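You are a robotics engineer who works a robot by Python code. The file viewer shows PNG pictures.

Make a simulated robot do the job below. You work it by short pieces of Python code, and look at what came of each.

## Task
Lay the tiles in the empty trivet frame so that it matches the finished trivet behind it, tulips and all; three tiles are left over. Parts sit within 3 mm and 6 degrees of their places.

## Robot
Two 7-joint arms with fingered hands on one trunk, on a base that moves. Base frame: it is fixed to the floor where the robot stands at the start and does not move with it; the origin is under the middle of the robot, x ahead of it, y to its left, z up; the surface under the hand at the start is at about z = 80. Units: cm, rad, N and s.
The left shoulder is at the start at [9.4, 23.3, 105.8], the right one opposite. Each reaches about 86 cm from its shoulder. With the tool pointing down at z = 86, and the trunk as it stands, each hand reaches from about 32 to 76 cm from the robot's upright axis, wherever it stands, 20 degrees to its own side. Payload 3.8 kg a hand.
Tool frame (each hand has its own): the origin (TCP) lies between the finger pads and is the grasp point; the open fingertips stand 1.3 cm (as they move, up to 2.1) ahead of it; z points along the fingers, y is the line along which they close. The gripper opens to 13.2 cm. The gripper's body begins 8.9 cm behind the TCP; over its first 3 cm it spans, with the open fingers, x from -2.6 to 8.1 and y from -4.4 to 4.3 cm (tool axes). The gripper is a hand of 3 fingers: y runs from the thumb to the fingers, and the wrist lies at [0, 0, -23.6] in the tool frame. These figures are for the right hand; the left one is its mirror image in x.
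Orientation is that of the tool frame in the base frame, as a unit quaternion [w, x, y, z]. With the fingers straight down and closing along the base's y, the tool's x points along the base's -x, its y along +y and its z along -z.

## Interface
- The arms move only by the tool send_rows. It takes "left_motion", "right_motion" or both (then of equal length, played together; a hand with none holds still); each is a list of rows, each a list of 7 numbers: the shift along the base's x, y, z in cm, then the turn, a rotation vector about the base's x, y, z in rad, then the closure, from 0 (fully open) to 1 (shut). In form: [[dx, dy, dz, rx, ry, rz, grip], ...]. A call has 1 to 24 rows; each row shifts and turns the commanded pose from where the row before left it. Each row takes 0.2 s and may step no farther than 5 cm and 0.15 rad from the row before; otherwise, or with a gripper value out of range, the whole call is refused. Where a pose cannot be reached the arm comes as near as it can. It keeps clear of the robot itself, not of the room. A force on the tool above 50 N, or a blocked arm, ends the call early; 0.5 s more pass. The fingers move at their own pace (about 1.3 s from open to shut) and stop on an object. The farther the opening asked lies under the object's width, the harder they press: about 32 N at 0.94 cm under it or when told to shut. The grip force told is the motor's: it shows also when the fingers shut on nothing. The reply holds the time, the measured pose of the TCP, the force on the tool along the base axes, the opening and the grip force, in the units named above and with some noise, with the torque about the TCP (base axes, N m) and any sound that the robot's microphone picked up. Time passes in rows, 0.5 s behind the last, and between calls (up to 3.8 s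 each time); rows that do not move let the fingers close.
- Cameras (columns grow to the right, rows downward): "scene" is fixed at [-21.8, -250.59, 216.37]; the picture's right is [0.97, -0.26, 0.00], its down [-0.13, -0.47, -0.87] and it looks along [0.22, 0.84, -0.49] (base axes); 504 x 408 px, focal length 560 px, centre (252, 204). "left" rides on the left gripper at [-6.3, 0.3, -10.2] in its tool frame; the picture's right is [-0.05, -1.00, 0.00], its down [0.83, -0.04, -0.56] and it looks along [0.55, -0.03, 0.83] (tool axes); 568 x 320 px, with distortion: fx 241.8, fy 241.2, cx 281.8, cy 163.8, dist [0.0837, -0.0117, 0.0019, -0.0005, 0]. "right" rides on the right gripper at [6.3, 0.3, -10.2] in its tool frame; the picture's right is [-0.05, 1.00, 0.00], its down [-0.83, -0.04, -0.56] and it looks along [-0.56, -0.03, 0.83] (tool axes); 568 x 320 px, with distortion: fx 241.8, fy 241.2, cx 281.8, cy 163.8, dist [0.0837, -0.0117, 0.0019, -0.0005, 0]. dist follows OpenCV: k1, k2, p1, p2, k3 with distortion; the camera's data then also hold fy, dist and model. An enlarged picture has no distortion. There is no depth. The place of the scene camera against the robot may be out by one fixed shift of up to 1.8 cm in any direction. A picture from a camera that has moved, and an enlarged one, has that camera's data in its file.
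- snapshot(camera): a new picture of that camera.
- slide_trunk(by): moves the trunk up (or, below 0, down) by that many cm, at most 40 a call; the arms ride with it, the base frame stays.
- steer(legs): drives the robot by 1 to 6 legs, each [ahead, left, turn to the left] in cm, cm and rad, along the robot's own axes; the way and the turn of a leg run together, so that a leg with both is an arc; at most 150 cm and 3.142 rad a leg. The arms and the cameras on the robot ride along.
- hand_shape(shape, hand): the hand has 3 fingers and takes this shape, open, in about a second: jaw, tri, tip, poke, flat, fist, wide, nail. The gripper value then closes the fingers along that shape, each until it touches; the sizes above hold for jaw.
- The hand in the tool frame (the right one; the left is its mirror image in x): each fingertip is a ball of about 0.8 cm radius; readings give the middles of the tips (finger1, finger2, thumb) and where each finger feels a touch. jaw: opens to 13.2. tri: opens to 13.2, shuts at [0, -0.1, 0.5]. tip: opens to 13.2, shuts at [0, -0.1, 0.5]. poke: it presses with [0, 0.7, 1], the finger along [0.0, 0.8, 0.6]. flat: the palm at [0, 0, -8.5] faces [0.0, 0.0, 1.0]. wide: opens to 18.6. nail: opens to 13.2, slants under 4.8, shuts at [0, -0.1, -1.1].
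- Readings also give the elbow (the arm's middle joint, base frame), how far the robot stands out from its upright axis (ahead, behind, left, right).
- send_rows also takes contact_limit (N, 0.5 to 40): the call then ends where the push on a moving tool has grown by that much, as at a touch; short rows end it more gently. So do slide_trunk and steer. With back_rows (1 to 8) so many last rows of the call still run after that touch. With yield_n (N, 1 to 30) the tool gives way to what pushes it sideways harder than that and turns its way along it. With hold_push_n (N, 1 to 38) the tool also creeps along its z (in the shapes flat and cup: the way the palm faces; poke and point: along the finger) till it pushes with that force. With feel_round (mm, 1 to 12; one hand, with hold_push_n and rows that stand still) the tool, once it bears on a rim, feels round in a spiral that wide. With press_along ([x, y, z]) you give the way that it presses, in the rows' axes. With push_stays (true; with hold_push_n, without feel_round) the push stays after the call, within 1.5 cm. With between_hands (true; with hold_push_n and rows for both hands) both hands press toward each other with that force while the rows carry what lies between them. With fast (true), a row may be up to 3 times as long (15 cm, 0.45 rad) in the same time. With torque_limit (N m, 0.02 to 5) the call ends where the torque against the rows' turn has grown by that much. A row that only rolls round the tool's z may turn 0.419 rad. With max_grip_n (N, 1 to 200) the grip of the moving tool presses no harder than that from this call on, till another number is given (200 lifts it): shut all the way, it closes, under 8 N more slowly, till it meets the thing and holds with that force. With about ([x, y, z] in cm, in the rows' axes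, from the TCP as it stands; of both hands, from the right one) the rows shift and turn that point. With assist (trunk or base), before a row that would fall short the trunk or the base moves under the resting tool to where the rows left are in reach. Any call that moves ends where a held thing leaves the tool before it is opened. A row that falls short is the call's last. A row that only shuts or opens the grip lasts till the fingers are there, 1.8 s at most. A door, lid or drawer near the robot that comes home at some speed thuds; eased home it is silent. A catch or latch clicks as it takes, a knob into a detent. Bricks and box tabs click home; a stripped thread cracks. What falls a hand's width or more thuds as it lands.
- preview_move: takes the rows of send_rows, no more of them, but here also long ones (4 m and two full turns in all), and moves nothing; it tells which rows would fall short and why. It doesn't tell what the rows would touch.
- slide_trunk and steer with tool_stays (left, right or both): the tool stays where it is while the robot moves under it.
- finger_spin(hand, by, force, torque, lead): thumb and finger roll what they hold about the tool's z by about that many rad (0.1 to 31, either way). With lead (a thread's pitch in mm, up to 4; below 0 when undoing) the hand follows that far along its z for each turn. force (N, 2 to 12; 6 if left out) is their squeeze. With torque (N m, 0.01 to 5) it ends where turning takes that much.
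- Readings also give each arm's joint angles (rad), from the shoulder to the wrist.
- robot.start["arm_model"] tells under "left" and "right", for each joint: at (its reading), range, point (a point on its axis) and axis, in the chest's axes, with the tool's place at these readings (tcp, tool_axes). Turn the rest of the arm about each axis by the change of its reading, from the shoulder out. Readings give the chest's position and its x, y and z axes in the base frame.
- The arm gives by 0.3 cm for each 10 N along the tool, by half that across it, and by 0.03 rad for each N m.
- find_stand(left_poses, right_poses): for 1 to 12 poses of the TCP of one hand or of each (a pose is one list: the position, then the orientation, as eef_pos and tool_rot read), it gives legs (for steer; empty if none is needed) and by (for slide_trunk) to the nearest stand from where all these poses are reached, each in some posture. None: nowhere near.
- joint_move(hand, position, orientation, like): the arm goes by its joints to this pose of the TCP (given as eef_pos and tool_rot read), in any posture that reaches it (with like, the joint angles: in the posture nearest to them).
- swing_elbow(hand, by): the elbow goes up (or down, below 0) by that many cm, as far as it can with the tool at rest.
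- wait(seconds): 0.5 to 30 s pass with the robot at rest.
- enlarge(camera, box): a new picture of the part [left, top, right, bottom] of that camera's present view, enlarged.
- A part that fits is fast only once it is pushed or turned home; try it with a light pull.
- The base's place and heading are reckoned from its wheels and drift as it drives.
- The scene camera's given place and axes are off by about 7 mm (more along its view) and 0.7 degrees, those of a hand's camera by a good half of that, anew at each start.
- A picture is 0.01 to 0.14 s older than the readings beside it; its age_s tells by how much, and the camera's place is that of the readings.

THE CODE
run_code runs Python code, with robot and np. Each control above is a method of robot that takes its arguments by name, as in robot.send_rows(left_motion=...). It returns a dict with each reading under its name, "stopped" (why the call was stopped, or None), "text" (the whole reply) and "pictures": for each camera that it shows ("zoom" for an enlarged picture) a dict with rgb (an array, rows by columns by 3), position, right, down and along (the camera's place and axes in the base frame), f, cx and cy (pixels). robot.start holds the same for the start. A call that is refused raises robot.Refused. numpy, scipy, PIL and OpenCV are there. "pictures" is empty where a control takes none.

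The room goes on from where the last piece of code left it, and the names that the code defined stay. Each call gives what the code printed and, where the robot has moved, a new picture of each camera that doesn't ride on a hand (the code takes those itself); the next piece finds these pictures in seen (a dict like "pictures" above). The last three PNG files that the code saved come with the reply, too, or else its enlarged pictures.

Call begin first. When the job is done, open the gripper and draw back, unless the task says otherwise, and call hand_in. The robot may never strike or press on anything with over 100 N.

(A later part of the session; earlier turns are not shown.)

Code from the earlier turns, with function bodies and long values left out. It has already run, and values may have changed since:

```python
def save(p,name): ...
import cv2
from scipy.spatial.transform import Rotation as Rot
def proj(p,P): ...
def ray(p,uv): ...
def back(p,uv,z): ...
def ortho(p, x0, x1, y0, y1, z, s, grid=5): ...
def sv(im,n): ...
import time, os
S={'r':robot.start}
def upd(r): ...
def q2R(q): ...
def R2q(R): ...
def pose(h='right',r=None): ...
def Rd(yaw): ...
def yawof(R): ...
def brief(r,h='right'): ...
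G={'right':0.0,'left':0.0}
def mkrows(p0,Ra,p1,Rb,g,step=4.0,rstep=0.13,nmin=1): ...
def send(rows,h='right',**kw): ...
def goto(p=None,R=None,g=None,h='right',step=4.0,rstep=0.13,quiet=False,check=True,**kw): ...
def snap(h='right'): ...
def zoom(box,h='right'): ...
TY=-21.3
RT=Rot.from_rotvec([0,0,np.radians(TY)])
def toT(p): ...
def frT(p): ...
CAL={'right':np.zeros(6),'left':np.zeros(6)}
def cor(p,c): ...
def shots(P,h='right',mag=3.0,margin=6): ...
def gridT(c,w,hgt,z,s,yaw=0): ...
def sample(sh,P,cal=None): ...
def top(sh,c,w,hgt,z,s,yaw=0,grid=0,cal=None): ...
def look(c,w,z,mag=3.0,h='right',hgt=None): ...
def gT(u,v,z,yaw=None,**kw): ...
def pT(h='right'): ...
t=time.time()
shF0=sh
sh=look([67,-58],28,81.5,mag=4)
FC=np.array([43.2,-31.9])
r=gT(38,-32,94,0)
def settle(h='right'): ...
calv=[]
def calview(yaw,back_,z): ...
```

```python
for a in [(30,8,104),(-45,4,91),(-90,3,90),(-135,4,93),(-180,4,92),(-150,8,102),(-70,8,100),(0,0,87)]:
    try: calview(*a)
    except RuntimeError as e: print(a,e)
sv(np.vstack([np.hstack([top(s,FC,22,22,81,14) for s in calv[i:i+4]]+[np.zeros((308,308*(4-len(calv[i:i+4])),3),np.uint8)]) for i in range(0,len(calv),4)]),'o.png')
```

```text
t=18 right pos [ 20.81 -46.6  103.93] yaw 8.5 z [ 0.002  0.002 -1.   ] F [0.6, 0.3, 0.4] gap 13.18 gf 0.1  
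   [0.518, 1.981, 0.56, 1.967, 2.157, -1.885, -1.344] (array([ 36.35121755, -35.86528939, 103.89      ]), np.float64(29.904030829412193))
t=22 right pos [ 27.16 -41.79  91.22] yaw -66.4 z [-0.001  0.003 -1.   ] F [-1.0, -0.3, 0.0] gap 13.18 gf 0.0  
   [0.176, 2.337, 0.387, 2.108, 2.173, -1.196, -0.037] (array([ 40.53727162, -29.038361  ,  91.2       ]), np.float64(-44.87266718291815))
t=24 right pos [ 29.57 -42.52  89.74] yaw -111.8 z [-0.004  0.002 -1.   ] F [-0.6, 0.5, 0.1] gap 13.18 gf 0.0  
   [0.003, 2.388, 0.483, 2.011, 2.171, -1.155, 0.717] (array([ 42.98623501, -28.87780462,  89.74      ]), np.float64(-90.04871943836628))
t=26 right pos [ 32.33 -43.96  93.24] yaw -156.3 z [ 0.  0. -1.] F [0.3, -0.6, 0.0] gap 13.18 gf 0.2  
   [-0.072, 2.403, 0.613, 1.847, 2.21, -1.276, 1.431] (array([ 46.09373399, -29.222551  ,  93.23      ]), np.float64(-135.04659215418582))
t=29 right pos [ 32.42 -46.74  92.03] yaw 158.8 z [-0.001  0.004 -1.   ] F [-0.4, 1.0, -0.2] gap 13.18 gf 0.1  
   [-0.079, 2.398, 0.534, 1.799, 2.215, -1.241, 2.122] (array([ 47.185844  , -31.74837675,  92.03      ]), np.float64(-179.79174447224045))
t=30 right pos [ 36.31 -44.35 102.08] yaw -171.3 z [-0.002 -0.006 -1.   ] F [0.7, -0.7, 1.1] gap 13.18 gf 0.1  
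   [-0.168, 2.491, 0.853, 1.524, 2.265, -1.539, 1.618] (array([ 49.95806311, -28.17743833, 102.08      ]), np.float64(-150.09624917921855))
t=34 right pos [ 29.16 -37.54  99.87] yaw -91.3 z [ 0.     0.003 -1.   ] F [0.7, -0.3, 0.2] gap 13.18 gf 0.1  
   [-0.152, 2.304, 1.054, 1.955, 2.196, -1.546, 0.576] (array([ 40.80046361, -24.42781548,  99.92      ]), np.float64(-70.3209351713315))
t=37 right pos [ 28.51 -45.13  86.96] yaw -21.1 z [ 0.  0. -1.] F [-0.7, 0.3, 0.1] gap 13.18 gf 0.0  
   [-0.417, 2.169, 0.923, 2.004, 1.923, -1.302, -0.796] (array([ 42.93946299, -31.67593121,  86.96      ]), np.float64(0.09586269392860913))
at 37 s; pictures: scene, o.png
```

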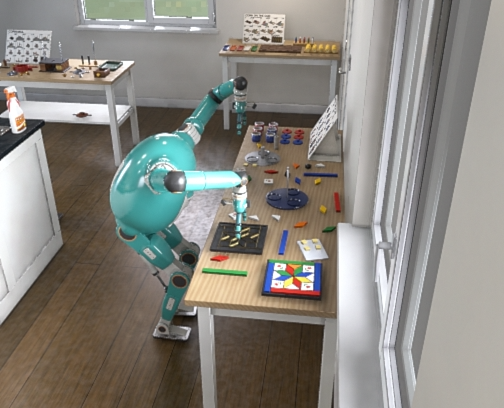

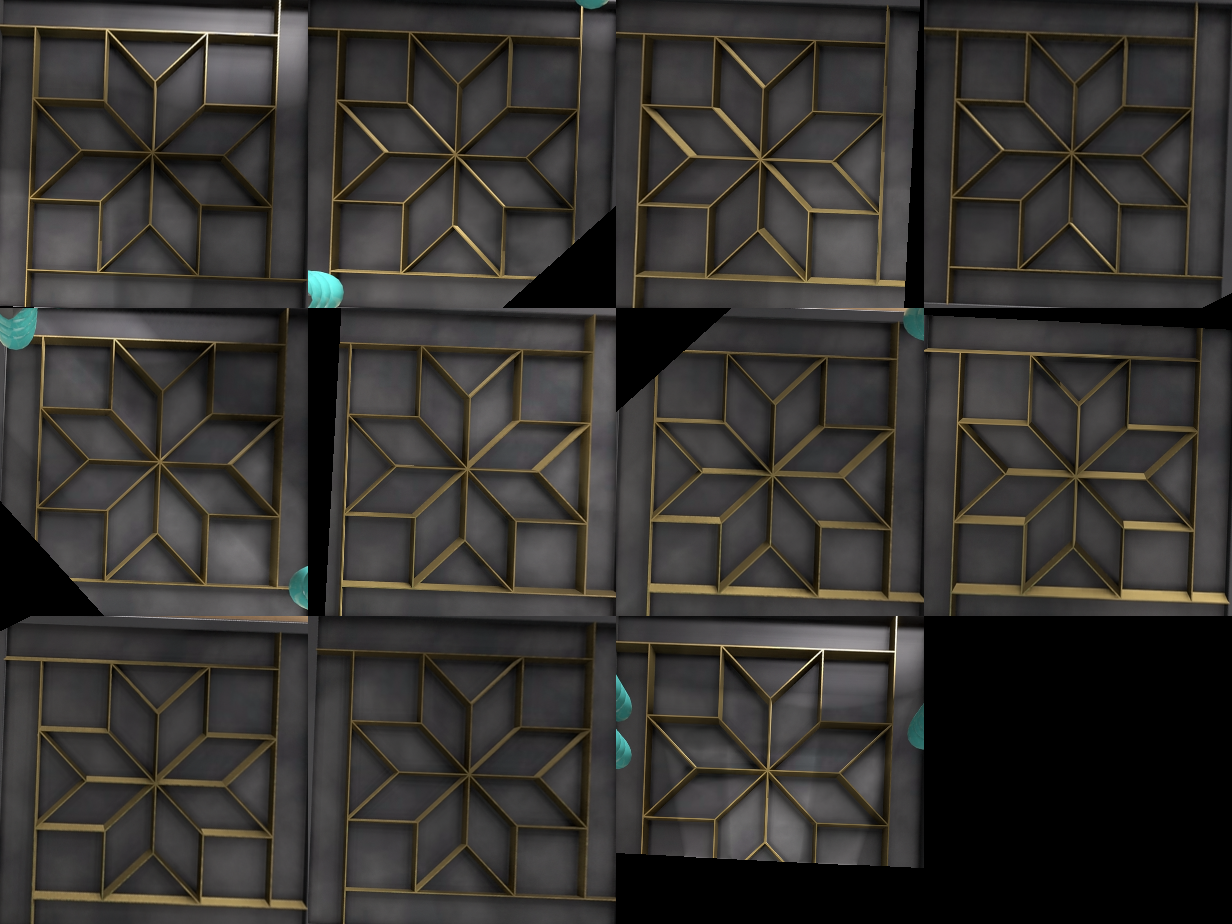

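```python
from scipy.optimize import least_squares
from scipy.ndimage import map_coordinates,gaussian_filter1d,gaussian_filter
print([np.round(p['position'],2) for p in [calv[0]['raw']]+calv[0]['z']], [np.round(p['along'],4) for p in [calv[0]['raw']]+calv[0]['z']])
def R2(a): c,s=np.cos(np.radians(a)),np.sin(np.radians(a)); return np.array([[c,-s],[s,c]])
q=np.sqrt(.5); Hh=1+q
RIB=[]
for k in range(4):
    for a,b in [((0,0),(1,0)),((0,0),(q,q)),((1,0),(Hh,q)),((1,0),(Hh,-q)),((q,q),(Hh,q)),((q,q),(q,Hh)),((Hh,-Hh),(Hh,-q)),((Hh,-q),(Hh,q)),((Hh,q),(Hh,Hh))]:
        RIB.append((R2(90*k)@np.array(a,float),R2(90*k)@np.array(b,float)))
def brass(im):
    f=im.astype(np.float32); return np.clip((f[...,0]-f[...,2])/(f[...,0]+f[...,2]+20),-.02,.16)
def camM(p):
    M=np.stack([p['right'],p['down'],p['along']],1); U,_,Vt=np.linalg.svd(M); return U@Vt
def coarse(sh,c,z,yaw,a0,cal=None,scales=(.94,.96,.98,1,1.02,1.04),w=26):
    s=10; b=np.maximum(brass(top(sh,c,w,w,z,s,yaw,cal=cal)),0); b=gaussian_filter(b,.8)-gaussian_filter(b,3); best=None
    for sc in scales:
        T=np.zeros((200,200),np.float32)
        for A,B in RIB:
            cv2.line(T,tuple(np.round((99.5-A[::-1]*a0*sc*s)*16).astype(int).tolist()),tuple(np.round((99.5-B[::-1]*a0*sc*s)*16).astype(int).tolist()),1,1,cv2.LINE_8,4)
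        m=cv2.matchTemplate(b,gaussian_filter(T,.8),cv2.TM_CCOEFF_NORMED); _,v,_,l=cv2.minMaxLoc(m)
        if best is None or v>best[0]: best=(v,np.array(c)+R2(yaw)@np.array([w/2-(l[1]+100)/s,w/2-(l[0]+100)/s]),sc*a0)
    return best
def ribobs(sh,c,yaw,a,z,rng,cal=None,near=False):
    cal=CAL[sh['h']] if cal is None else cal
    pc=cor(sh['raw'],cal); C=toT(pc['position']); M=camM(pc)
    t=np.arange(-rng,rng+1e-6,.01); rec=[];Ps=[]
    for i,(A,B) in enumerate(RIB):
        A_=c+R2(yaw)@A*a;B_=c+R2(yaw)@B*a; e=(B_-A_)/np.linalg.norm(B_-A_); n=np.array([-e[1],e[0]])
        for f in np.linspace(.28,.8,6):
            X=A_+f*(B_-A_); sg=1 if n@(X-C[:2])>0 else -1
            if near: sg=-sg
            P=X+sg*n*t[:,None,None]+e*np.linspace(-.12,.12,5)[None,:,None]
            Ps.append(np.concatenate([P,np.full(P.shape[:-1]+(1,),z)],-1)); rec.append((i,sg,X,sg*n))
    Ps=np.array(Ps); im=sample(sh,frT(Ps.reshape(-1,3)).reshape(len(Ps),-1,3),cal).reshape(Ps.shape)
    b=brass(im.astype(float).mean(2)); g=-gaussian_filter1d(b,2.5,axis=1,order=1); out=[]
    for k,(i,sg,X,n) in enumerate(rec):
        j=np.argmax(g[k])
        if 3<j<len(t)-4 and g[k,j]>.006 and im[k].max(-1).min()>5:
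            P=frT([*(X+n*t[j]),z]); d=M.T@(P-pc['position']); out.append([i,sg,*(d/np.linalg.norm(d))])
    return np.array(out)
RA=np.array([r_[0] for r_ in RIB]); RE=np.array([(b-a)/np.linalg.norm(b-a) for a,b in RIB]); RN=np.stack([-RE[:,1],RE[:,0]],1)
def ribres(sh,ob,cal,c,yaw,a,z,ht):
    pc=cor(sh['raw'],cal); C=toT(pc['position']); D=toT(ob[:,2:5]@camM(pc).T)
    X=(C+D*((z-C[2])/D[:,2])[:,None])[:,:2]; X=(X-c)@R2(yaw); i=ob[:,0].astype(int)
    return ((X-RA[i]*a)*RN[i]).sum(1)*ob[:,1]-ht
obs=[]
for s in calv:
    v,c,a=coarse(s,FC,81,-2.2,4.95); ob=ribobs(s,c,-2.2,a,81,.4); obs.append(ob); print(round(v,2),c.round(2),round(a,2),len(ob))
def ba(x): return np.concatenate([ribres(s,o,x[:6],x[6:8],x[8],x[9],x[10],x[11]) for s,o in zip(calv,obs)])
x=np.array([0,0,0,0,0,0,*FC,-2.2,4.95,81,.05])
for it in range(3):
    f=least_squares(ba,x,loss='soft_l1',f_scale=.03); x=f.x; print(x.round(4),np.median(abs(f.fun)),np.std(f.fun))
    obs=[ribobs(s,x[6:8],x[8],x[9],x[10],.25,cal=x[:6]) for s in calv]
for s,o in zip(calv,obs):
    g=least_squares(lambda y:ribres(s,o,x[:6],y[:2],y[2],x[9],y[3],x[11]),[*x[6:9],x[10]],loss='soft_l1',f_scale=.02); print(len(o),(g.x-[*x[6:9],x[10]]).round(3),np.median(abs(g.fun)).round(4))
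XC=x
```

```text
[array([ 18.15, -40.81, 102.1 ]), array([ 18.15, -40.81, 102.1 ]), array([ 18.15, -40.81, 102.1 ]), array([ 18.15, -40.81, 102.1 ]), array([ 18.15, -40.81, 102.1 ])] [array([ 0.507 , -0.2199, -0.8334]), array([ 0.507 , -0.2199, -0.8334]), array([ 0.507 , -0.2199, -0.8334]), array([ 0.507 , -0.2199, -0.8334]), array([ 0.507 , -0.2199, -0.8334])]
0.64 [ 43.2 -31.8] 5.05 213
0.65 [ 43.01 -31.59] 4.95 150
0.64 [ 42.82 -31.48] 4.95 155
0.7 [ 43.22 -31.5 ] 4.95 215
0.64 [ 43.09 -32.1 ] 4.95 149
0.66 [ 42.79 -32.08] 4.95 156
0.65 [ 42.4  -31.97] 4.95 181
0.63 [ 42.4  -31.77] 4.95 159
0.64 [ 42.4  -31.97] 4.95 197
0.67 [ 42.89 -32.19] 4.95 196
0.6 [ 43.01 -31.69] 5.05 164
[-7.58000e-02  2.52140e+00 -3.56750e+00  9.40000e-03  6.50000e-03
 -1.96000e-02  4.27342e+01 -3.17781e+01 -9.84200e-01  4.82950e+00
  8.61614e+01  1.21000e-01] 0.025887161142539625 0.047255413220911466
[-7.07000e-02  2.27510e+00 -3.20390e+00  9.50000e-03  5.90000e-03
 -1.60000e-02  4.27349e+01 -3.17773e+01 -1.17390e+00  4.83320e+00
  8.56988e+01  1.20900e-01] 0.023770102341410068 0.03998218438919825
[-6.95000e-02  2.25970e+00 -3.17850e+00  9.50000e-03  5.80000e-03
 -1.59000e-02  4.27350e+01 -3.17772e+01 -1.17780e+00  4.83290e+00
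  8.56714e+01  1.20600e-01] 0.02115491977278232 0.03979546142237186
213 [-0.093  0.003  0.023  0.111] 0.012
205 [-0.013 -0.02  -0.03   0.024] 0.009
213 [ 0.035 -0.053 -0.024  0.052] 0.0095
212 [ 0.004  0.051 -0.11  -0.013] 0.0107
95 [ 0.079 -0.116 -0.014 -0.014] 0.0066
214 [ 0.016  0.013  0.022 -0.007] 0.0134
199 [-0.073  0.004  0.066 -0.044] 0.0092
213 [-0.066 -0.021  0.03  -0.095] 0.0127
211 [ 0.001 -0.002  0.004 -0.037] 0.0111
213 [-0.013  0.007  0.066  0.077] 0.0128
174 [-0.009  0.031 -0.013  0.051] 0.0114
at 37 s; pictures: none, as the robot has not moved
```

```python
def tiltview(yaw,rx,ry,dist):
    R=Rd(TY+yaw)*Rot.from_rotvec(np.radians([rx,ry,0]))
    al=R.apply([-0.36,-0.03,0.93]); cam=frT([*FC,81])-al*dist; p=cam-R.apply([6.3,.3,-10.2])
    print(toT(p).round(1))
    goto(p,R); settle(); calv.append(look(FC,22,81,mag=2.5))
gT(41,-32,94,0)
for a in [(0,0,22,24),(0,0,-18,24),(0,22,0,24),(0,-22,0,24),(-90,0,20,24),(-90,20,0,24),(-90,-20,0,24)]:
    try: tiltview(*a)
    except RuntimeError as e: print(a,str(e)[:200])
gT(41,-32,94,0)
obs=[]
for s in calv:
    v,c,a=coarse(s,FC,81,-2.2,4.95); ob=ribobs(s,c,-2.2,a,81,.4); obs.append(ob)
def ba2(x): return np.concatenate([ba(x),x[:3]/.4*.1,x[3:6]/.007*.1])
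x=np.array([0,0,0,0,0,0,*FC,-2.2,4.95,81,.05])
for it in range(3):
    f=least_squares(ba2,x,loss='soft_l1',f_scale=.05); x=f.x; print(x.round(4),np.median(abs(f.fun)),np.std(f.fun))
    obs=[ribobs(s,x[6:8],x[8],x[9],x[10],.3,cal=x[:6]) for s in calv]
for s,o in zip(calv,obs):
    g=least_squares(lambda y:ribres(s,o,x[:6],y[:2],y[2],x[9],y[3],x[11]),[*x[6:9],x[10]],loss='soft_l1',f_scale=.02); print(len(o),(g.x-[*x[6:9],x[10]]).round(3),np.median(abs(g.fun)).round(4))
XC=x
```

```text
t=38 right pos [ 26.87 -45.03  94.02] yaw -21.2 z [ 0.  0. -1.] F [0.0, 0.0, 0.2] gap 13.18 gf 0.1  
[ 45.6 -31.5  93.1]
t=39 right pos [ 31.02 -45.52  93.09] yaw -21.2 z [-0.35   0.134 -0.927] F [0.1, 0.7, -0.5] gap 13.18 gf 0.0  
[ 37.2 -31.5  91.8]
t=41 right pos [ 22.98 -42.98  91.7 ] yaw -21.3 z [ 0.284 -0.114 -0.952] F [0.1, -0.1, -0.3] gap 13.18 gf 0.0  
[ 40.9 -27.   92.1]
t=43 right pos [ 28.24 -39.9   91.85] yaw -21.6 z [-0.136 -0.344 -0.929] F [-0.1, -0.9, 0.4] gap 13.18 gf 0.0  
[ 40.9 -36.1  92.4]
t=45 right pos [ 24.96 -48.51  92.63] yaw -21.4 z [ 0.144  0.348 -0.926] F [0.4, -0.3, -0.3] gap 13.18 gf 0.0  
[ 43.6 -33.8  93.2]
t=49 right pos [ 28.23 -47.35  93.25] yaw -111.1 z [ 0.122  0.32  -0.939] F [0.3, 1.4, 0.6] gap 13.18 gf 0.1  
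[ 47.7 -29.6  92.2]
t=51 right pos [ 33.99 -44.93  92.34] yaw -111.3 z [-0.314  0.132 -0.94 ] F [-0.2, 0.0, -0.2] gap 13.18 gf 0.0  
[ 39.4 -29.6  92.5]
t=53 right pos [ 25.95 -42.03  92.16] yaw -111.3 z [ 0.321 -0.129 -0.938] F [0.3, -1.0, -0.1] gap 13.18 gf 0.0  
t=56 right pos [ 26.6  -44.58  94.22] yaw -21.3 z [-0.004  0.001 -1.   ] F [0.7, -0.6, 0.3] gap 13.18 gf 0.0  
[-1.86000e-02  1.10900e-01  1.90700e-01  9.70000e-03  3.50000e-03
 -1.35000e-02  4.27373e+01 -3.17771e+01 -1.38730e+00  4.79700e+00
  8.17967e+01  1.26500e-01] 0.03422807351153084 0.05636640887583449
[-2.17000e-02  1.25500e-01  9.72000e-02  9.10000e-03  3.60000e-03
 -1.21000e-02  4.27323e+01 -3.17760e+01 -1.44920e+00  4.80970e+00
  8.18815e+01  1.16100e-01] 0.03244623841383838 0.0538074386716212
[-2.26000e-02  1.20400e-01  1.15500e-01  9.00000e-03  3.70000e-03
 -1.25000e-02  4.27330e+01 -3.17770e+01 -1.42620e+00  4.80690e+00
  8.18817e+01  1.15400e-01] 0.03345027172123906 0.055245228159373584
212 [-0.097  0.036  0.025  0.096] 0.0115
205 [-0.003 -0.025 -0.012  0.014] 0.0088
213 [ 0.028 -0.033 -0.005  0.038] 0.0103
213 [ 0.006  0.05  -0.087  0.038] 0.0114
163 [ 0.092 -0.104 -0.02   0.029] 0.0083
214 [ 0.005  0.003  0.038 -0.034] 0.0133
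207 [-0.07   0.002  0.116 -0.036] 0.0107
212 [-0.081 -0.017  0.044 -0.109] 0.0105
210 [ 0.026 -0.007  0.021  0.008] 0.0106
213 [-0.02   0.023  0.091  0.111] 0.0125
172 [0.021 0.048 0.008 0.009] 0.012
210 [-0.004 -0.092  0.024 -0.053] 0.0099
213 [ 0.031 -0.018 -0.067 -0.009] 0.0252
191 [-0.048  0.033 -0.074  0.021] 0.0148
193 [-0.098 -0.016  0.1    0.135] 0.013
215 [0.079 0.006 0.041 0.022] 0.0121
203 [ 0.026  0.012 -0.163  0.085] 0.0108
191 [ 0.002  0.031  0.15  -0.13 ] 0.0111
at 57 s; pictures: scene, 200_zoom.png, 201_zoom.png, 202_zoom.png
```

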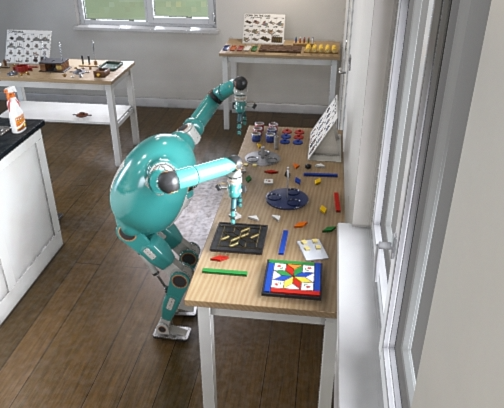

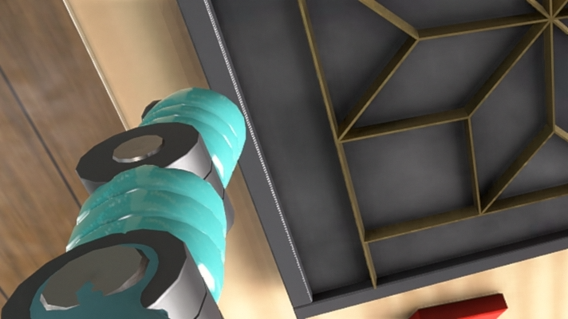

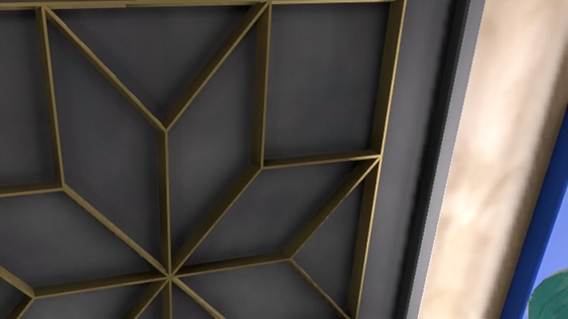

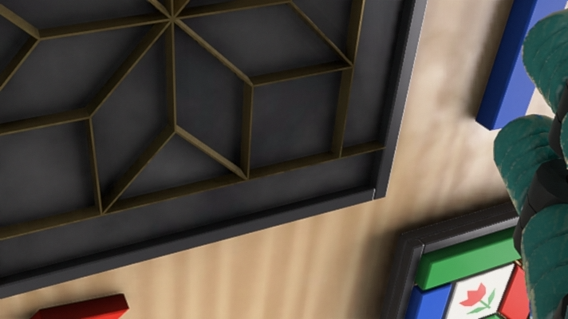

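```python
CAL['right']=XC[:6].copy(); FC=XC[6:8].copy(); FY=XC[8]; A=XC[9]; ZR=XC[10]
# floor height from near-side edges
for zz in [81.0,81.3,81.6]:
    ob2=[ribobs(s,FC,FY,A,zz,.25,near=True) for s in calv]
    def fr(y):
        out=[]
        for s,o in zip(calv,ob2): out.append(ribres(s,o,CAL['right'],FC,FY,A,y[0],y[1]))
        return np.concatenate(out)
    g=least_squares(fr,[zz,.1],loss='soft_l1',f_scale=.03); print('floor',g.x)
ims=[]
for shp in ['tri','tip','nail','jaw']:
    r=upd(robot.hand_shape(shape=shp,hand='right')); print(shp,r['right_fingertips'],r['right_finger_gap'])
    for g_ in [.5,.7,.8,.9]:
        r=send([[0,0,0,0,0,0,g_]]); print('   ',g_,r['right_fingertips'],r['right_finger_gap'])
        if g_==.7: ims.append(snap()['rgb'])
    send([[0,0,0,0,0,0,0]])
sv(np.vstack([np.hstack(ims[:2]),np.hstack(ims[2:])]),'o.png')
```

```text
floor [81.313143    0.13688666]
floor [81.32607724  0.13680584]
floor [81.55060311  0.16142047]
tri [[1.22, 7.49, 0.48], [-1.25, 7.41, 0.55], [-0.04, -7.54, 0.42]] 13.18
    0.5 [[1.17, 4.0, 0.51], [-1.18, 4.06, 0.42], [0.01, -4.15, 0.35]] 6.51
    0.7 [[1.2, 2.5, 0.57], [-1.16, 2.43, 0.57], [-0.03, -2.5, 0.45]] 3.48
    0.8 [[1.22, 2.02, 0.53], [-1.22, 1.97, 0.44], [0.09, -2.1, 0.33]] 2.59
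    0.9 [[1.25, 1.41, 0.49], [-1.14, 1.34, 0.48], [-0.04, -1.52, 0.36]] 1.41
tip [[1.21, 7.51, 0.5], [-1.17, 7.43, 0.54], [-0.05, -7.59, 0.37]] 13.16
    0.5 [[1.13, 4.17, 0.52], [-1.23, 4.07, 0.56], [-0.02, -4.14, 0.41]] 6.55
    0.7 [[1.21, 2.56, 0.5], [-1.17, 2.48, 0.52], [0.01, -2.46, 0.38]] 3.49
    0.8 [[1.2, 2.12, 0.49], [-1.26, 2.11, 0.49], [0.01, -2.28, 0.45]] 2.67
    0.9 [[1.21, 1.36, 0.55], [-1.23, 1.33, 0.49], [0.04, -1.39, 0.41]] 1.28
nail [[1.18, 7.37, 0.57], [-1.23, 7.42, 0.55], [0.01, -7.47, 0.44]] 13.18
    0.5 [[1.23, 3.83, 0.13], [-1.13, 3.81, 0.16], [0.05, -3.93, 0.21]] 6.64
    0.7 [[1.21, 2.67, -1.08], [-1.27, 2.73, -1.11], [0.07, -2.99, -1.29]] 3.97
    0.8 [[1.19, 2.05, -1.05], [-1.13, 2.16, -1.11], [0.01, -2.26, -1.26]] 2.6
    0.9 [[1.28, 1.23, -1.05], [-1.2, 1.3, -1.04], [0.02, -1.52, -1.19]] 1.17
jaw [[1.22, 7.37, 0.49], [-1.21, 7.42, 0.49], [-0.04, -7.49, 0.43]] 13.1
    0.5 [[1.17, 3.97, 0.47], [-1.18, 4.0, 0.43], [-0.01, -4.27, 0.35]] 6.59
    0.7 [[1.23, 2.49, 0.49], [-1.25, 2.5, 0.56], [-0.03, -2.57, 0.28]] 3.7
    0.8 [[1.24, 2.06, 0.57], [-1.21, 2.06, 0.52], [-0.05, -2.05, 0.37]] 2.61
    0.9 [[1.22, 1.33, 0.5], [-1.28, 1.48, 0.49], [0.04, -1.51, 0.41]] 1.22
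at 88 s; pictures: scene, o.png
```

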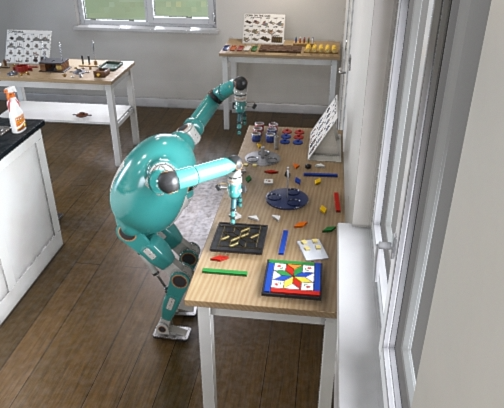

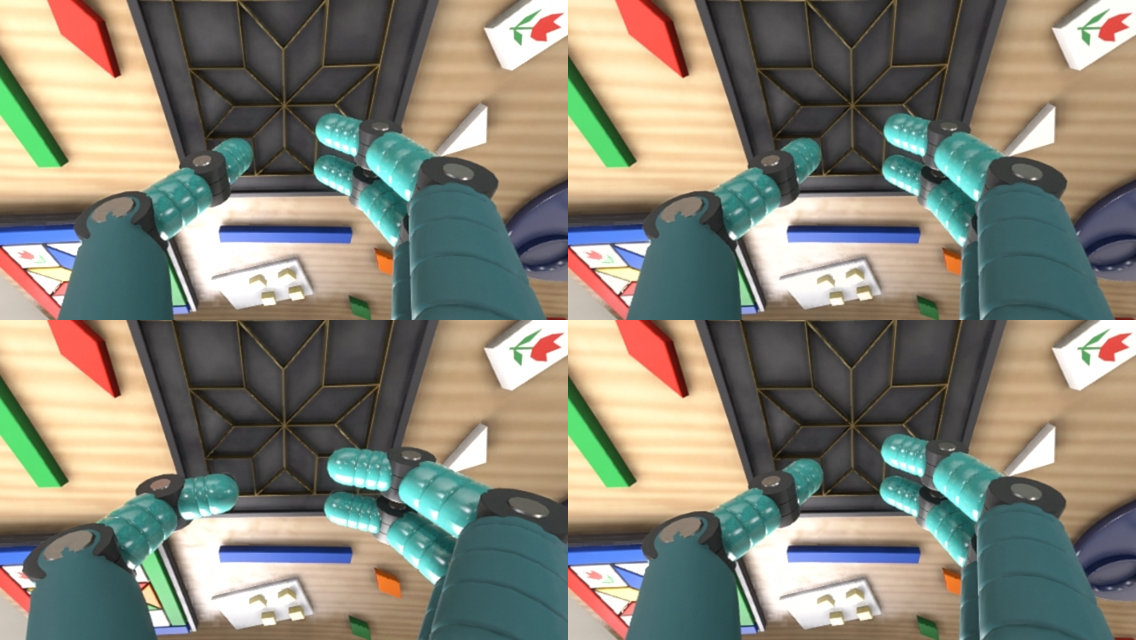

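```python
gT(35,-14,89,0,g=0.2); settle()
s1=look([41,-13],20,81,mag=3,hgt=24)
sv(top(s1,[43,-13],20,24,81.2,40,grid=1),'o.png')
gT(40,-7,88,-90); settle()
s2=look([41,-13],20,81,mag=3,hgt=24)
sv(top(s2,[43,-13],20,24,81.2,40,grid=1),'o2.png')
```

```text
t=89 right pos [ 27.49 -25.88  89.12] yaw -21.2 z [-0.002 -0.002 -1.   ] F [-0.3, -0.7, 0.3] gap 10.29 gf 0.1  
Traceback (most recent call last):
  File "code14", line 5, in <module>
    gT(40,-7,88,-90); settle()
    ~~^^^^^^^^^^^^^^
  File "code7", line 51, in gT
    return goto(frT([u,v,z]),None if yaw is None else (TY+yaw if np.isscalar(yaw) else yaw),**kw)
  File "code6", line 22, in goto
    raise RuntimeError('PREVIEW: '+pv)
RuntimeError: PREVIEW: right hand would fall short: row 4, 5, 6, 7, 8, 9, 10, 11, 12, 13 (row 4: joint 2 at its end (1 is at the shoulder); short by 0.6 cm and 0.087 rad; another posture of the arm reaches the last pose; with assist the robot looks for a place from which the rows are in reach)
right fingertips at the last pose, as now bent (base frame): [[40.9, -22.1, 87.3], [40.0, -24.3, 87.3], [29.0, -18.8, 87.4]]
at 90 s; pictures: scene, o.png
```

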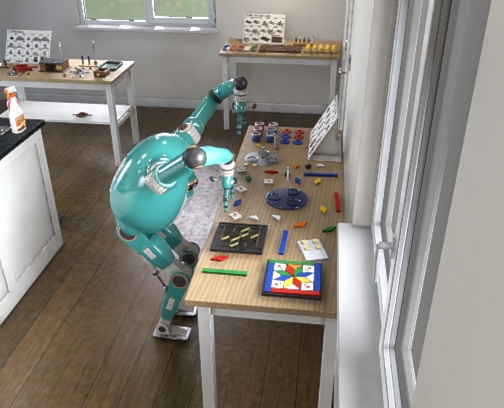

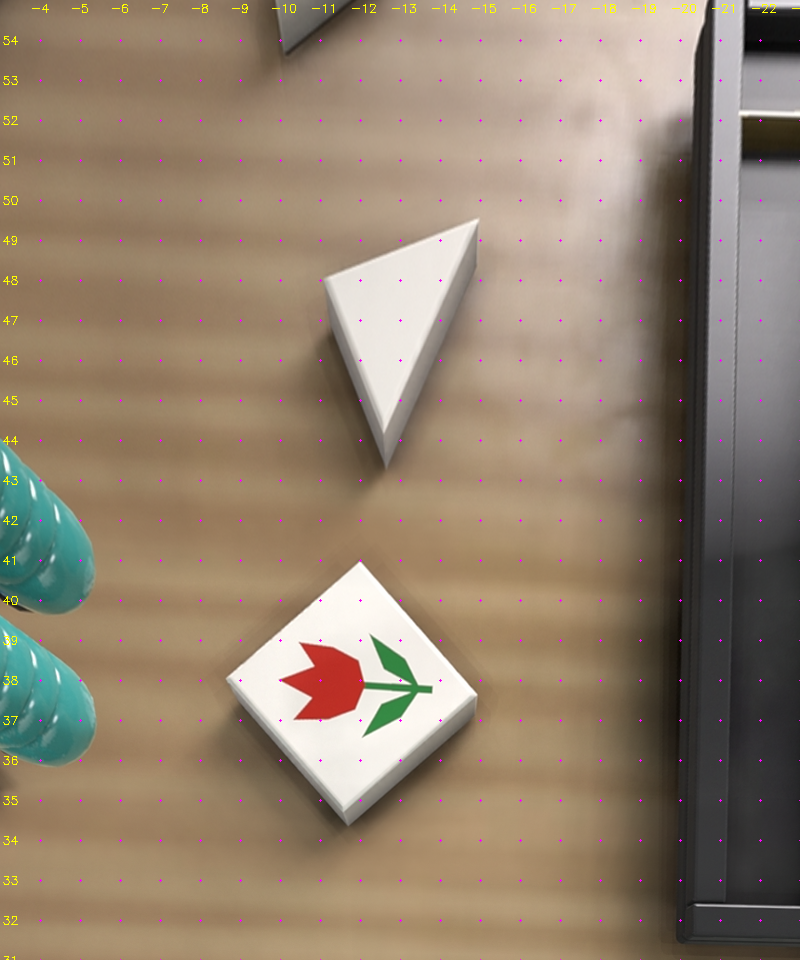

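```python
print(S['r']['right_joint angles'],S['r']['right_elbow'])
gT(42,-18,90,0)
r=upd(robot.swing_elbow(hand='right',by=-6)); print(r['right_joint angles'],r['right_elbow'],r['stopped'])
gT(42,-19,88,70); settle(); print(S['r']['right_joint angles'],S['r']['right_elbow'])
s2=look([41,-13],20,81,mag=3,hgt=24)
sv(top(s2,[43,-13],20,24,81.2,40,grid=1),'o2.png')
```

```text
[-0.33, 2.55, 1.094, 2.258, 2.072, -1.145, -0.229] [9.69, -47.28, 123.54]
t=91 right pos [ 32.51 -32.08  89.99] yaw -21.3 z [ 0.003 -0.005 -1.   ] F [0.2, -0.4, 0.2] gap 10.32 gf 0.0  
[-0.815, 2.443, 1.56, 2.032, 1.887, -1.454, -0.379] [10.27, -51.37, 116.16] None
t=95 right pos [ 32.31 -32.81  87.83] yaw 49.2 z [ 0.001 -0.002 -1.   ] F [-0.5, -0.4, 0.2] gap 10.32 gf 0.0  
[-0.819, 2.429, 1.492, 2.044, 1.862, -1.395, -1.625] [9.83, -51.94, 116.02]
at 95 s; pictures: scene, o2.png
```

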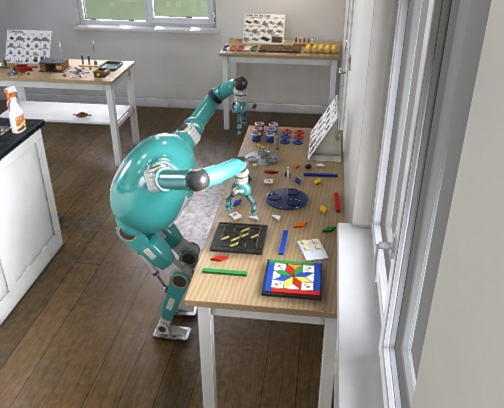

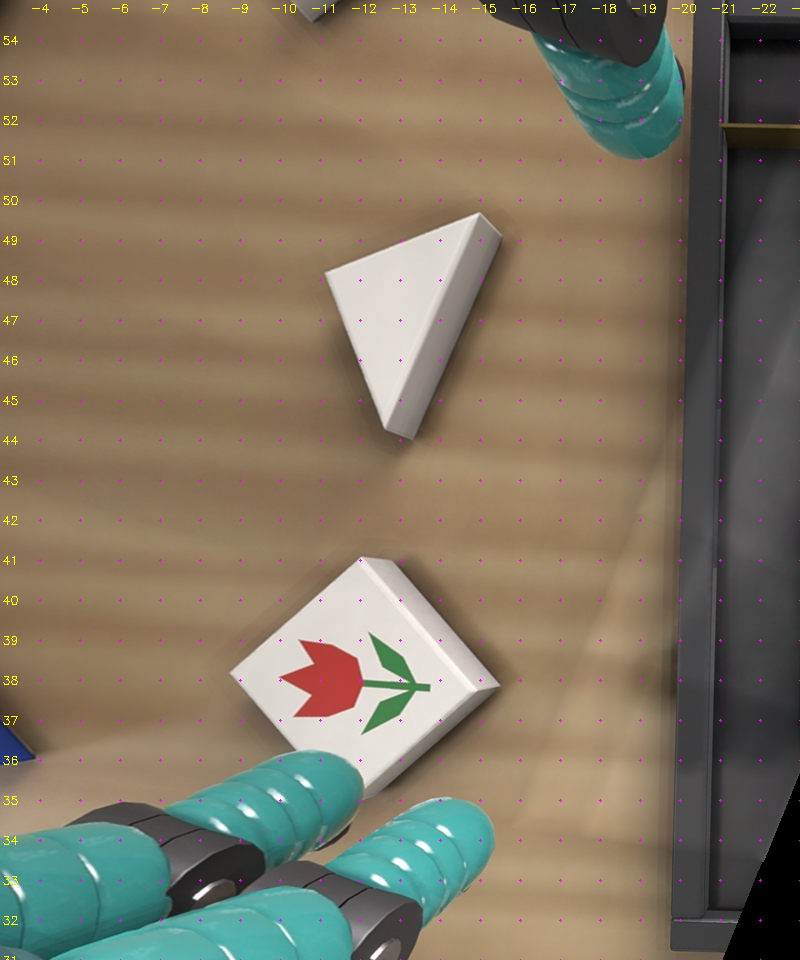

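```python
A=4.8; INS=0.2; TH=1.15; ZT=81.2
rs=(A*q-2*INS)/q; ri=A*q/(1+np.sqrt(2))-INS
SH={'sq':np.array([[1,1],[-1,1],[-1,-1],[1,-1]])*(A/2-INS),
    'rh':np.array([[rs*np.cos(np.pi/8),0],[0,rs*np.sin(np.pi/8)],[-rs*np.cos(np.pi/8),0],[0,-rs*np.sin(np.pi/8)]]),
    'tr':np.array([[0,ri*np.sqrt(2)],[-ri*(1+np.sqrt(2)),-ri],[ri*(1+np.sqrt(2)),-ri]]),
    'bar':np.array([[9.3,1.1],[-9.3,1.1],[-9.3,-1.1],[9.3,-1.1]])}
def isfinger(im):
    f=im.astype(float); R_,G_,B_=f[...,0],f[...,1],f[...,2]
    return (G_>R_*1.25+6)&(B_>R_*1.2+6)&(B_<G_*1.3)&(B_>G_*.78)
def tile3(x,P2,dz=0):
    # x=(u,v,yaw,ztop,[tilt about u, tilt about v])
    P=np.concatenate([np.asarray(P2)@R2(x[2]).T,np.full((len(P2),1),float(dz))],1)
    if len(x)>4: P=Rot.from_rotvec(np.radians([x[4],x[5],0])).apply(P)
    return P+[x[0],x[1],x[3]]
def camT(sh):
    pc=cor(sh['raw'],CAL[sh['h']]); return toT(pc['position'])
def edgeobs(sh,poly,x,rng,th=None,bottom=True,minc=10,dens=3.0,neartop=False):
    th=TH if th is None else th
    C=camT(sh); t=np.arange(-rng-.1,rng+.1+1e-6,.0125); rec=[];Ps=[]
    for i in range(len(poly)):
        a,b=poly[i],poly[(i+1)%len(poly)]; L=np.linalg.norm(b-a); e=(b-a)/L; n=np.array([e[1],-e[0]])
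        for f in np.linspace(.35/L,1-.35/L,max(4,int(L*dens))):
            X=a+f*(b-a); X3,N3=tile3(x,[X,X+n]); N3=N3-X3; view=N3@(C-X3)/(C[2]-X3[2])
            lv=[0] if view<0.0 else (([-th] if bottom else [])+([0] if neartop and view>.12 else []))
            for dz in lv:
                P=(X+n*t[:,None,None]+e*np.linspace(-.08,.08,3)[None,:,None]).reshape(-1,2)
                Ps.append(tile3(x,P,dz)); rec.append((i,dz,X,n,view))
    if not Ps: return []
    Ps=np.array(Ps); im=sample(sh,frT(Ps.reshape(-1,3)).reshape(Ps.shape)).reshape(len(Ps),len(t),3,3).astype(float).mean(2)
    cs=np.log(im+12); ch=np.stack([cs[...,0]-cs[...,1],cs[...,2]-cs[...,1],.45*cs.mean(-1)],-1)*100
    g=np.linalg.norm(gaussian_filter1d(ch,2,axis=1,order=1),axis=-1)*5; out=[]
    for k,(i,dz,X,n,view) in enumerate(rec):
        w=g[k]*np.exp(-.5*(t/(rng*1.0))**2); w[:8]=0;w[-8:]=0; j=int(np.argmax(w))
        if j<=8 or j>=len(t)-9 or g[k,j]<minc or im[k].max(-1).min()<3: continue
        if isfinger(im[k,max(0,j-12):j+13]).sum()>3: continue
        y0,y1,y2=g[k,j-1:j+2]; dj=np.clip(.5*(y0-y2)/(y0-2*y1+y2-1e-9),-.5,.5)
        P=tile3(x,[X+n*(t[j]+dj*.0125)],dz)[0]; out.append((i,dz!=0,C,P-C))
    return out
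def edgeres(ob,poly,x,th=None,grow=0):
    th=TH if th is None else th
    i=np.array([o[0] for o in ob]); lo=np.array([o[1] for o in ob]); C=np.array([o[2] for o in ob])-[x[0],x[1],x[3]]; D=np.array([o[3] for o in ob])
    if len(x)>4: Ri=Rot.from_rotvec(np.radians([x[4],x[5],0])).inv(); C=Ri.apply(C); D=Ri.apply(D)
    X=(C+D*((-th*lo-C[:,2])/D[:,2])[:,None])[:,:2]@R2(x[2])
    E=np.roll(poly,-1,0)-poly; E=E/np.linalg.norm(E,axis=1)[:,None]; N=np.stack([E[:,1],-E[:,0]],1)
    return ((X-poly[i])*N[i]).sum(1)-grow
def fittile(shs,kind,x0,free=(0,1,2),rngs=(.5,.3,.15,.1),prior=None,**kw):
    if isinstance(shs,dict): shs=[shs]
    poly=SH[kind]; x=np.array(x0,float); free=list(free); xi=x.copy()
    sg=np.array([3,3,30,.3,4,4.])[:len(x)] if prior is None else np.array(prior,float)
    for rng in rngs:
        ob=sum([edgeobs(s,poly,x,rng,**kw) for s in shs],[])
        def fn(y):
            xx=x.copy(); xx[free]=y; return np.concatenate([edgeres(ob,poly,xx),((xx-xi)/sg)[free]*.03])
        f=least_squares(fn,x[free],loss='cauchy',f_scale=max(.025,rng/6)); x[free]=f.x
    res=edgeres(ob,poly,x); 
    return x,dict(n=len(ob),med=round(float(np.median(abs(res))),3),edges=[int(sum(1 for o,r_ in zip(ob,res) if o[0]==i and abs(r_)<.05)) for i in range(len(poly))]),ob
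def overlay(sh,items,c,w,z,s,hgt=None,yaw=0):
    hgt=hgt or w; im=top(sh,c,w,hgt,z,s,yaw); C=camT(sh)
    def px(P):
        P=C+(P-C)*((z-C[2])/(P[:,2]-C[2]))[:,None]; Q=(P[:,:2]-np.array(c)[:2])@R2(yaw)
        return np.round(np.stack([(w/2-Q[:,1])*s-.5,(hgt/2-Q[:,0])*s-.5],1)*16).astype(np.int32)
    for P,col in items: cv2.polylines(im,[px(np.asarray(P,float))],True,col,1,cv2.LINE_AA,4)
    return im
def tl(kind,x,col=(255,0,255),both=True):
    return [(tile3(x,SH[kind]),col)]+([(tile3(x,SH[kind],-TH),(0,255,255))] if both else [])
for kind,x0 in [('sq',[37.9,-11.8,42,81.2]),('tr',[47.4,-12.7,-25,81.2])]:
    for s in (s1,s2,[s1,s2]):
        x,info,ob=fittile(s,kind,x0); print(kind,x.round(2),info)
    g=least_squares(lambda y:edgeres(ob,SH[kind],y[:4],y[4],y[5]),[*x,TH,0],loss='cauchy',f_scale=.03); print(' free',g.x.round(3),np.median(abs(g.fun)))
    if kind=='sq': xs=x
sv(np.hstack([overlay(s,tl('sq',xs)+tl('tr',x),[42,-12.5],10,81.2,40,hgt=18) for s in (s1,s2)]),'o.png')
```

```text
sq [ 37.82 -11.77  41.16  81.2 ] {'n': 52, 'med': 0.022, 'edges': [13, 13, 0, 13]}
sq [ 37.96 -11.82  41.02  81.2 ] {'n': 47, 'med': 0.009, 'edges': [8, 13, 13, 13]}
sq [ 37.93 -11.83  40.74  81.2 ] {'n': 90, 'med': 0.023, 'edges': [12, 13, 19, 26]}
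 free [ 3.7932e+01 -1.1801e+01  4.0990e+01  8.1189e+01  1.2510e+00 -2.6000e-02] 0.00811030003531157
tr [ 47.36 -12.65 -23.74  81.2 ] {'n': 31, 'med': 0.002, 'edges': [12, 7, 12]}
tr [ 47.5  -12.66 -23.76  81.2 ] {'n': 41, 'med': 0.003, 'edges': [12, 17, 12]}
tr [ 47.49 -12.65 -23.63  81.2 ] {'n': 60, 'med': 0.007, 'edges': [16, 19, 12]}
 free [ 47.519 -12.668 -23.779  81.03    0.816   0.115] 0.0026785608105945324
at 95 s; pictures: o.png
```

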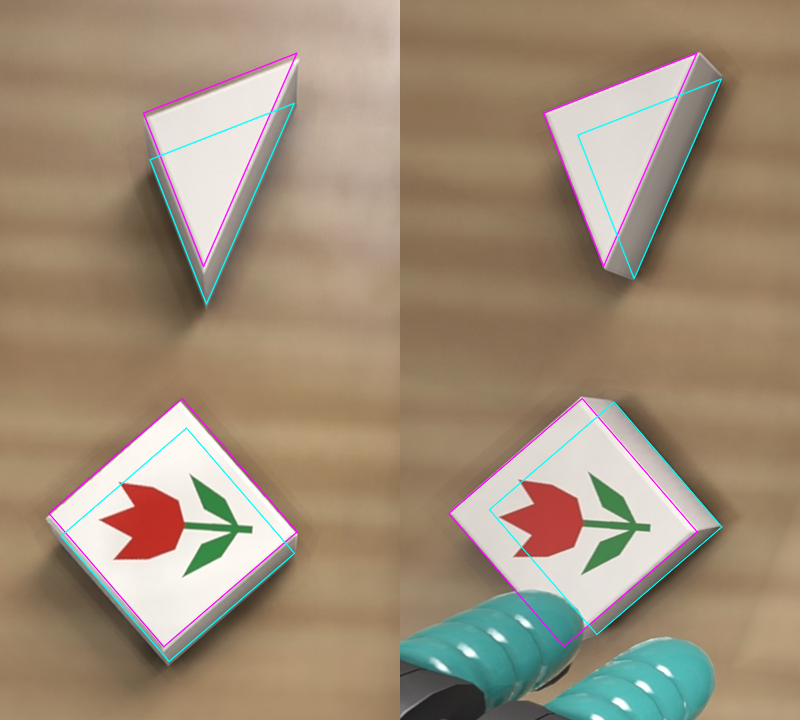

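```python
TH=1.2
SH['rim']=np.array([[1,1],[-1,1],[-1,-1],[1,-1]])*11.55
ob=[]
for s in calv+[shF0]: ob+=edgeobs(s,SH['rim'],[*FC,FY,82.0],.4,bottom=False,dens=1)
g=least_squares(lambda y:edgeres(ob,SH['rim'],y[:4],1,y[4]),[*FC,FY,82,0],loss='cauchy',f_scale=.05); print('rim outer',g.x.round(3),np.median(abs(g.fun)),len(ob))
s=shF0
its=[(np.array([[*(FC+R2(FY)@a*A),ZR],[*(FC+R2(FY)@b*A),ZR]]),(255,0,255)) for a,b in RIB]
c=FC+R2(FY)@[7.5,-7.5]
im=overlay(s,its,c,10,ZR,60,yaw=FY)
for k in range(0,600,60): cv2.putText(im,'%.1f'%(12.5-k/60),(2,k+10),0,.35,(255,255,0),1); cv2.line(im,(0,k),(25,k),(255,255,0),1); cv2.line(im,(k,0),(k,10),(255,255,0),1)
c=FC+R2(FY)@[-7.5,7.5]
im2=overlay(s,its,c,10,ZR,60,yaw=FY)
for k in range(0,600,60): cv2.putText(im2,'%.1f'%(-2.5-k/60),(2,k+10),0,.35,(255,255,0),1); cv2.line(im2,(0,k),(25,k),(255,255,0),1); cv2.line(im2,(k,0),(k,10),(255,255,0),1)
sv(np.hstack([im,im2]),'o.png'); print(camT(s))
```

```text
rim outer [ 4.2713e+01 -3.1791e+01 -1.4430e+00  8.1779e+01 -4.0000e-02] 0.0555214558199145 1057
[ 29.84146662 -31.05983205 105.65109303]
at 95 s; pictures: o.png
```

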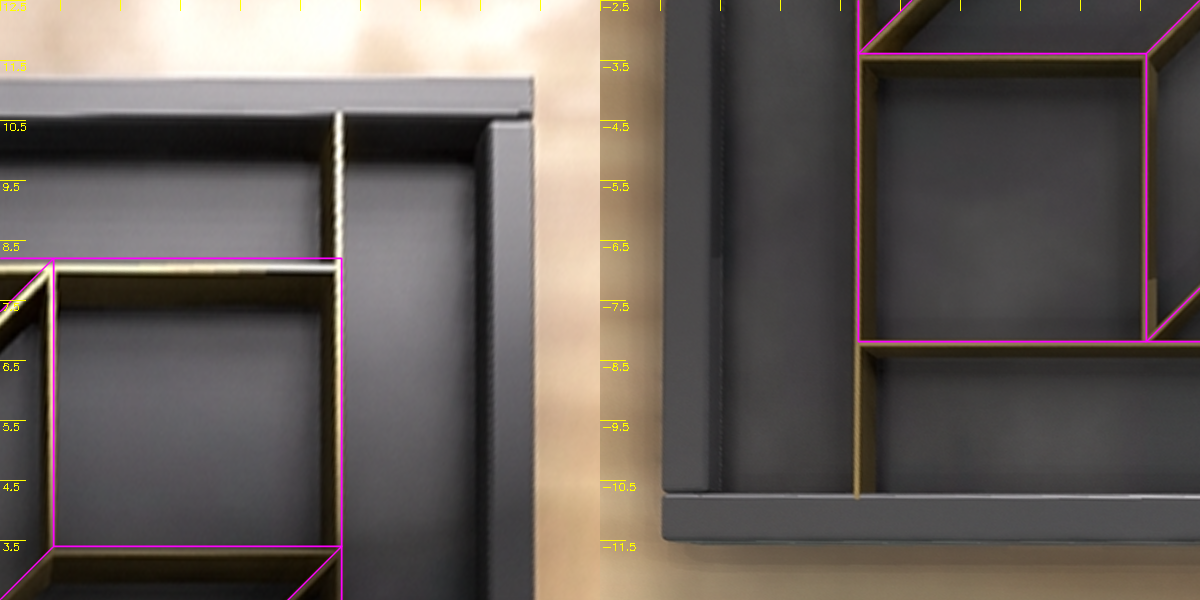

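```python
HT=XC[11]
def fitribs(sh,x0,rngs=(.4,.25)):
    x=np.array(x0,float)
    for rng in rngs:
        o=ribobs(sh,x[:2],x[2],A,x[3],rng)
        g=least_squares(lambda y:ribres(sh,o,CAL['right'],y[:2],y[2],A,y[3],HT),x,loss='cauchy',f_scale=.03); x=g.x
    return x,len(o),round(float(np.median(abs(g.fun))),3)
def quick(c,w,z,hgt=None,mag=2.5):
    return look(c,w,z,mag=mag,hgt=hgt)
gT(40,-32,86,0); settle()
def rep(tag):
    s=quick(FC,17,81.8,mag=1.8); x,n,m=fitribs(s,[*FC,FY,ZR]); p,y=pT(); print(tag,p.round(2),round(y,2),'frame',x.round(3),n,m)
rep('start')
for d in [(.1,0,0),(.1,0,0),(.1,0,0),(-.1,0,0),(-.1,0,0),(-.1,0,0),(0,.1,0),(0,.1,0),(0,-.1,0),(0,-.1,0),(0,0,-1),(0,0,-1),(2,0,0),(0,0,1)]:
    send([[*frT(d),0,0,0,G['right']]]); rep(str(d))
sv(top(quick(FC,17,81.8,mag=1.8),FC,26,26,81.8,20),'o.png')
```

```text
t=98 right pos [ 25.74 -44.37  86.09] yaw -21.6 z [-0.002 -0.002 -1.   ] F [-0.5, 0.1, -0.1] gap 10.32 gf 0.0  
start [ 40.08 -32.    86.24] -0.38 frame [ 42.755 -31.648  -1.409  81.935] 202 0.014
(0.1, 0, 0) [ 40.14 -31.9   86.16] -0.13 frame [ 42.763 -31.766  -1.493  82.023] 202 0.014
(0.1, 0, 0) [ 40.19 -32.    86.15] -0.13 frame [ 42.857 -31.833  -1.463  81.884] 202 0.014
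(0.1, 0, 0) [ 40.38 -32.07  86.06] -0.13 frame [ 42.767 -31.744  -1.496  81.96 ] 202 0.01
(-0.1, 0, 0) [ 40.35 -31.98  86.11] -0.13 frame [ 42.784 -31.624  -1.321  81.986] 202 0.01
(-0.1, 0, 0) [ 40.13 -32.06  86.1 ] -0.26 frame [ 42.808 -31.694  -1.418  81.869] 201 0.015
(-0.1, 0, 0) [ 40.   -32.09  86.09] -0.13 frame [ 42.729 -31.675  -1.525  82.029] 202 0.014
(0, 0.1, 0) [ 39.86 -31.99  86.13] -0.13 frame [ 42.833 -31.733  -1.396  81.988] 202 0.014
(0, 0.1, 0) [ 39.88 -31.84  86.04] -0.13 frame [ 42.809 -31.857  -1.353  82.003] 203 0.013
(0, -0.1, 0) [ 39.92 -31.86  86.15] -0.13 frame [ 42.913 -31.801  -1.475  82.012] 203 0.012
(0, -0.1, 0) [ 40.06 -31.95  86.15] -0.26 frame [ 42.705 -31.794  -1.415  81.925] 202 0.009
(0, 0, -1) [ 39.97 -31.97  85.06] -0.26 frame [ 42.837 -31.835  -1.567  82.031] 200 0.013
(0, 0, -1) [ 39.87 -31.93  84.04] -0.26 frame [ 42.819 -31.816  -1.599  81.937] 193 0.016
(2, 0, 0) [ 41.88 -32.04  84.32] -0.26 frame [ 42.788 -31.766  -1.467  81.99 ] 169 0.014
(0, 0, 1) [ 41.91 -32.01  85.3 ] -0.26 frame [ 42.804 -31.774  -1.374  81.971] 176 0.014
at 106 s; pictures: scene, o.png
```

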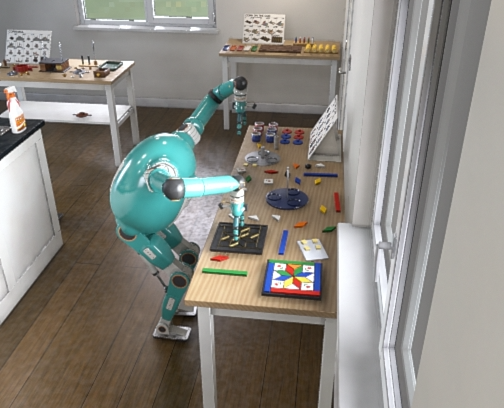

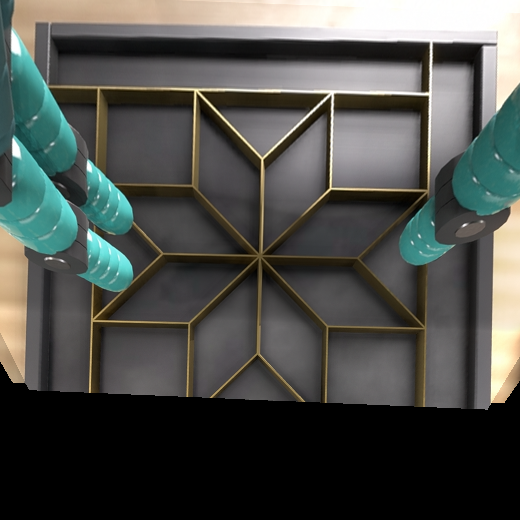

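```python
Ms=[];ts=[]
for s in calv:
    p=s['raw']; Ms.append(p['tR'].inv()*Rot.from_matrix(camM(p))); ts.append(p['tR'].inv().apply(p['position']-p['tp']))
MR=Rot.concatenate(Ms).mean(); MT=np.mean(ts,0); print(MT,np.std(ts,0),MR.as_matrix().round(4))
def tcpS(sh):
    p=sh['raw']; R=Rot.from_matrix(camM(p))*MR.inv(); P=p['position']-R.apply(MT)
    return toT(P),(yawof(R)-TY+180)%360-180,R
def rep(tag):
    s=quick(FC,17,81.8,mag=1.8); x,n,m=fitribs(s,[*FC,FY,ZR]); P,y,_=tcpS(s); p,_=pT()
    print(tag,'read',p.round(2),'cam',P.round(2),'vis',np.array([*(R2(FY-x[2])@(P[:2]-x[:2])+[42.8,-31.77]),P[2]-x[3]+81.96,y-x[2]+FY]).round(3))
rep('a');rep('a');settle();rep('b');settle();rep('b')
for d in [(.1,0,0),(.1,0,0),(.1,0,0),(-.1,0,0),(-.1,0,0),(-.1,0,0),(0,.1,0),(0,.1,0),(0,-.1,0),(0,-.1,0),(0,0,-1),(0,0,-.5),(0,0,1)]:
    send([[*frT(d),0,0,0,G['right']]]); rep(str(d))
sv(np.zeros((8,8,3),np.uint8),'o.png')
```

```text
[  6.32721715   0.34884974 -10.17372925] [0.09969312 0.09413325 0.09146557] [[-5.210e-02 -8.307e-01 -5.543e-01]
 [ 9.986e-01 -4.310e-02 -2.920e-02]
 [ 4.000e-04 -5.550e-01  8.318e-01]]
a read [ 41.91 -32.01  85.3 ] cam [ 41.9  -32.02  85.22] vis [ 41.896 -32.009  85.207  -0.202]
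a read [ 41.91 -32.01  85.3 ] cam [ 41.9  -32.02  85.22] vis [ 41.896 -32.01   85.209  -0.206]
b read [ 41.94 -32.03  85.25] cam [ 41.92 -32.03  85.17] vis [ 41.923 -32.025  85.154  -0.206]
b read [ 41.94 -32.02  85.25] cam [ 41.92 -32.03  85.16] vis [ 41.919 -32.022  85.154  -0.21 ]
(0.1, 0, 0) read [ 42.03 -31.97  85.13] cam [ 42.01 -32.    85.23] vis [ 42.036 -32.084  85.169  -0.189]
(0.1, 0, 0) read [ 42.07 -32.12  85.18] cam [ 42.12 -32.1   85.07] vis [ 42.13  -32.089  85.17   -0.219]
(0.1, 0, 0) read [ 42.37 -32.    85.02] cam [ 42.14 -32.02  85.21] vis [ 42.236 -32.082  85.167  -0.203]
(-0.1, 0, 0) read [ 42.24 -32.15  84.96] cam [ 42.15 -32.04  85.08] vis [ 42.238 -32.083  85.064  -0.233]
(-0.1, 0, 0) read [ 42.1  -32.08  85.08] cam [ 42.06 -31.93  85.06] vis [ 42.128 -32.094  85.042  -0.188]
(-0.1, 0, 0) read [ 42.01 -31.99  85.02] cam [ 42.09 -32.07  85.  ] vis [ 42.016 -32.005  85.04   -0.239]
(0, 0.1, 0) read [ 41.97 -31.8   85.1 ] cam [ 41.87 -31.9   84.92] vis [ 41.918 -31.929  85.043  -0.18 ]
(0, 0.1, 0) read [ 42.   -31.84  85.1 ] cam [ 41.91 -31.94  84.92] vis [ 41.953 -31.962  85.037  -0.187]
(0, -0.1, 0) read [ 42.   -31.84  85.09] cam [ 41.91 -31.94  84.92] vis [ 41.951 -31.961  85.035  -0.193]
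(0, -0.1, 0) read [ 41.97 -31.95  85.14] cam [ 41.88 -32.08  85.05] vis [ 41.956 -32.043  85.042  -0.208]
(0, 0, -1) read [ 41.95 -31.92  83.93] cam [ 41.88 -32.08  83.87] vis [ 41.958 -32.098  83.944  -0.25 ]
(0, 0, -0.5) read [ 42.05 -32.01  83.61] cam [ 41.97 -32.14  83.46] vis [ 42.027 -32.119  83.539  -0.194]
(0, 0, 1) read [ 42.   -32.15  84.48] cam [ 41.98 -32.18  84.47] vis [ 41.981 -32.228  84.439  -0.263]
at 113 s; pictures: scene, o.png
```

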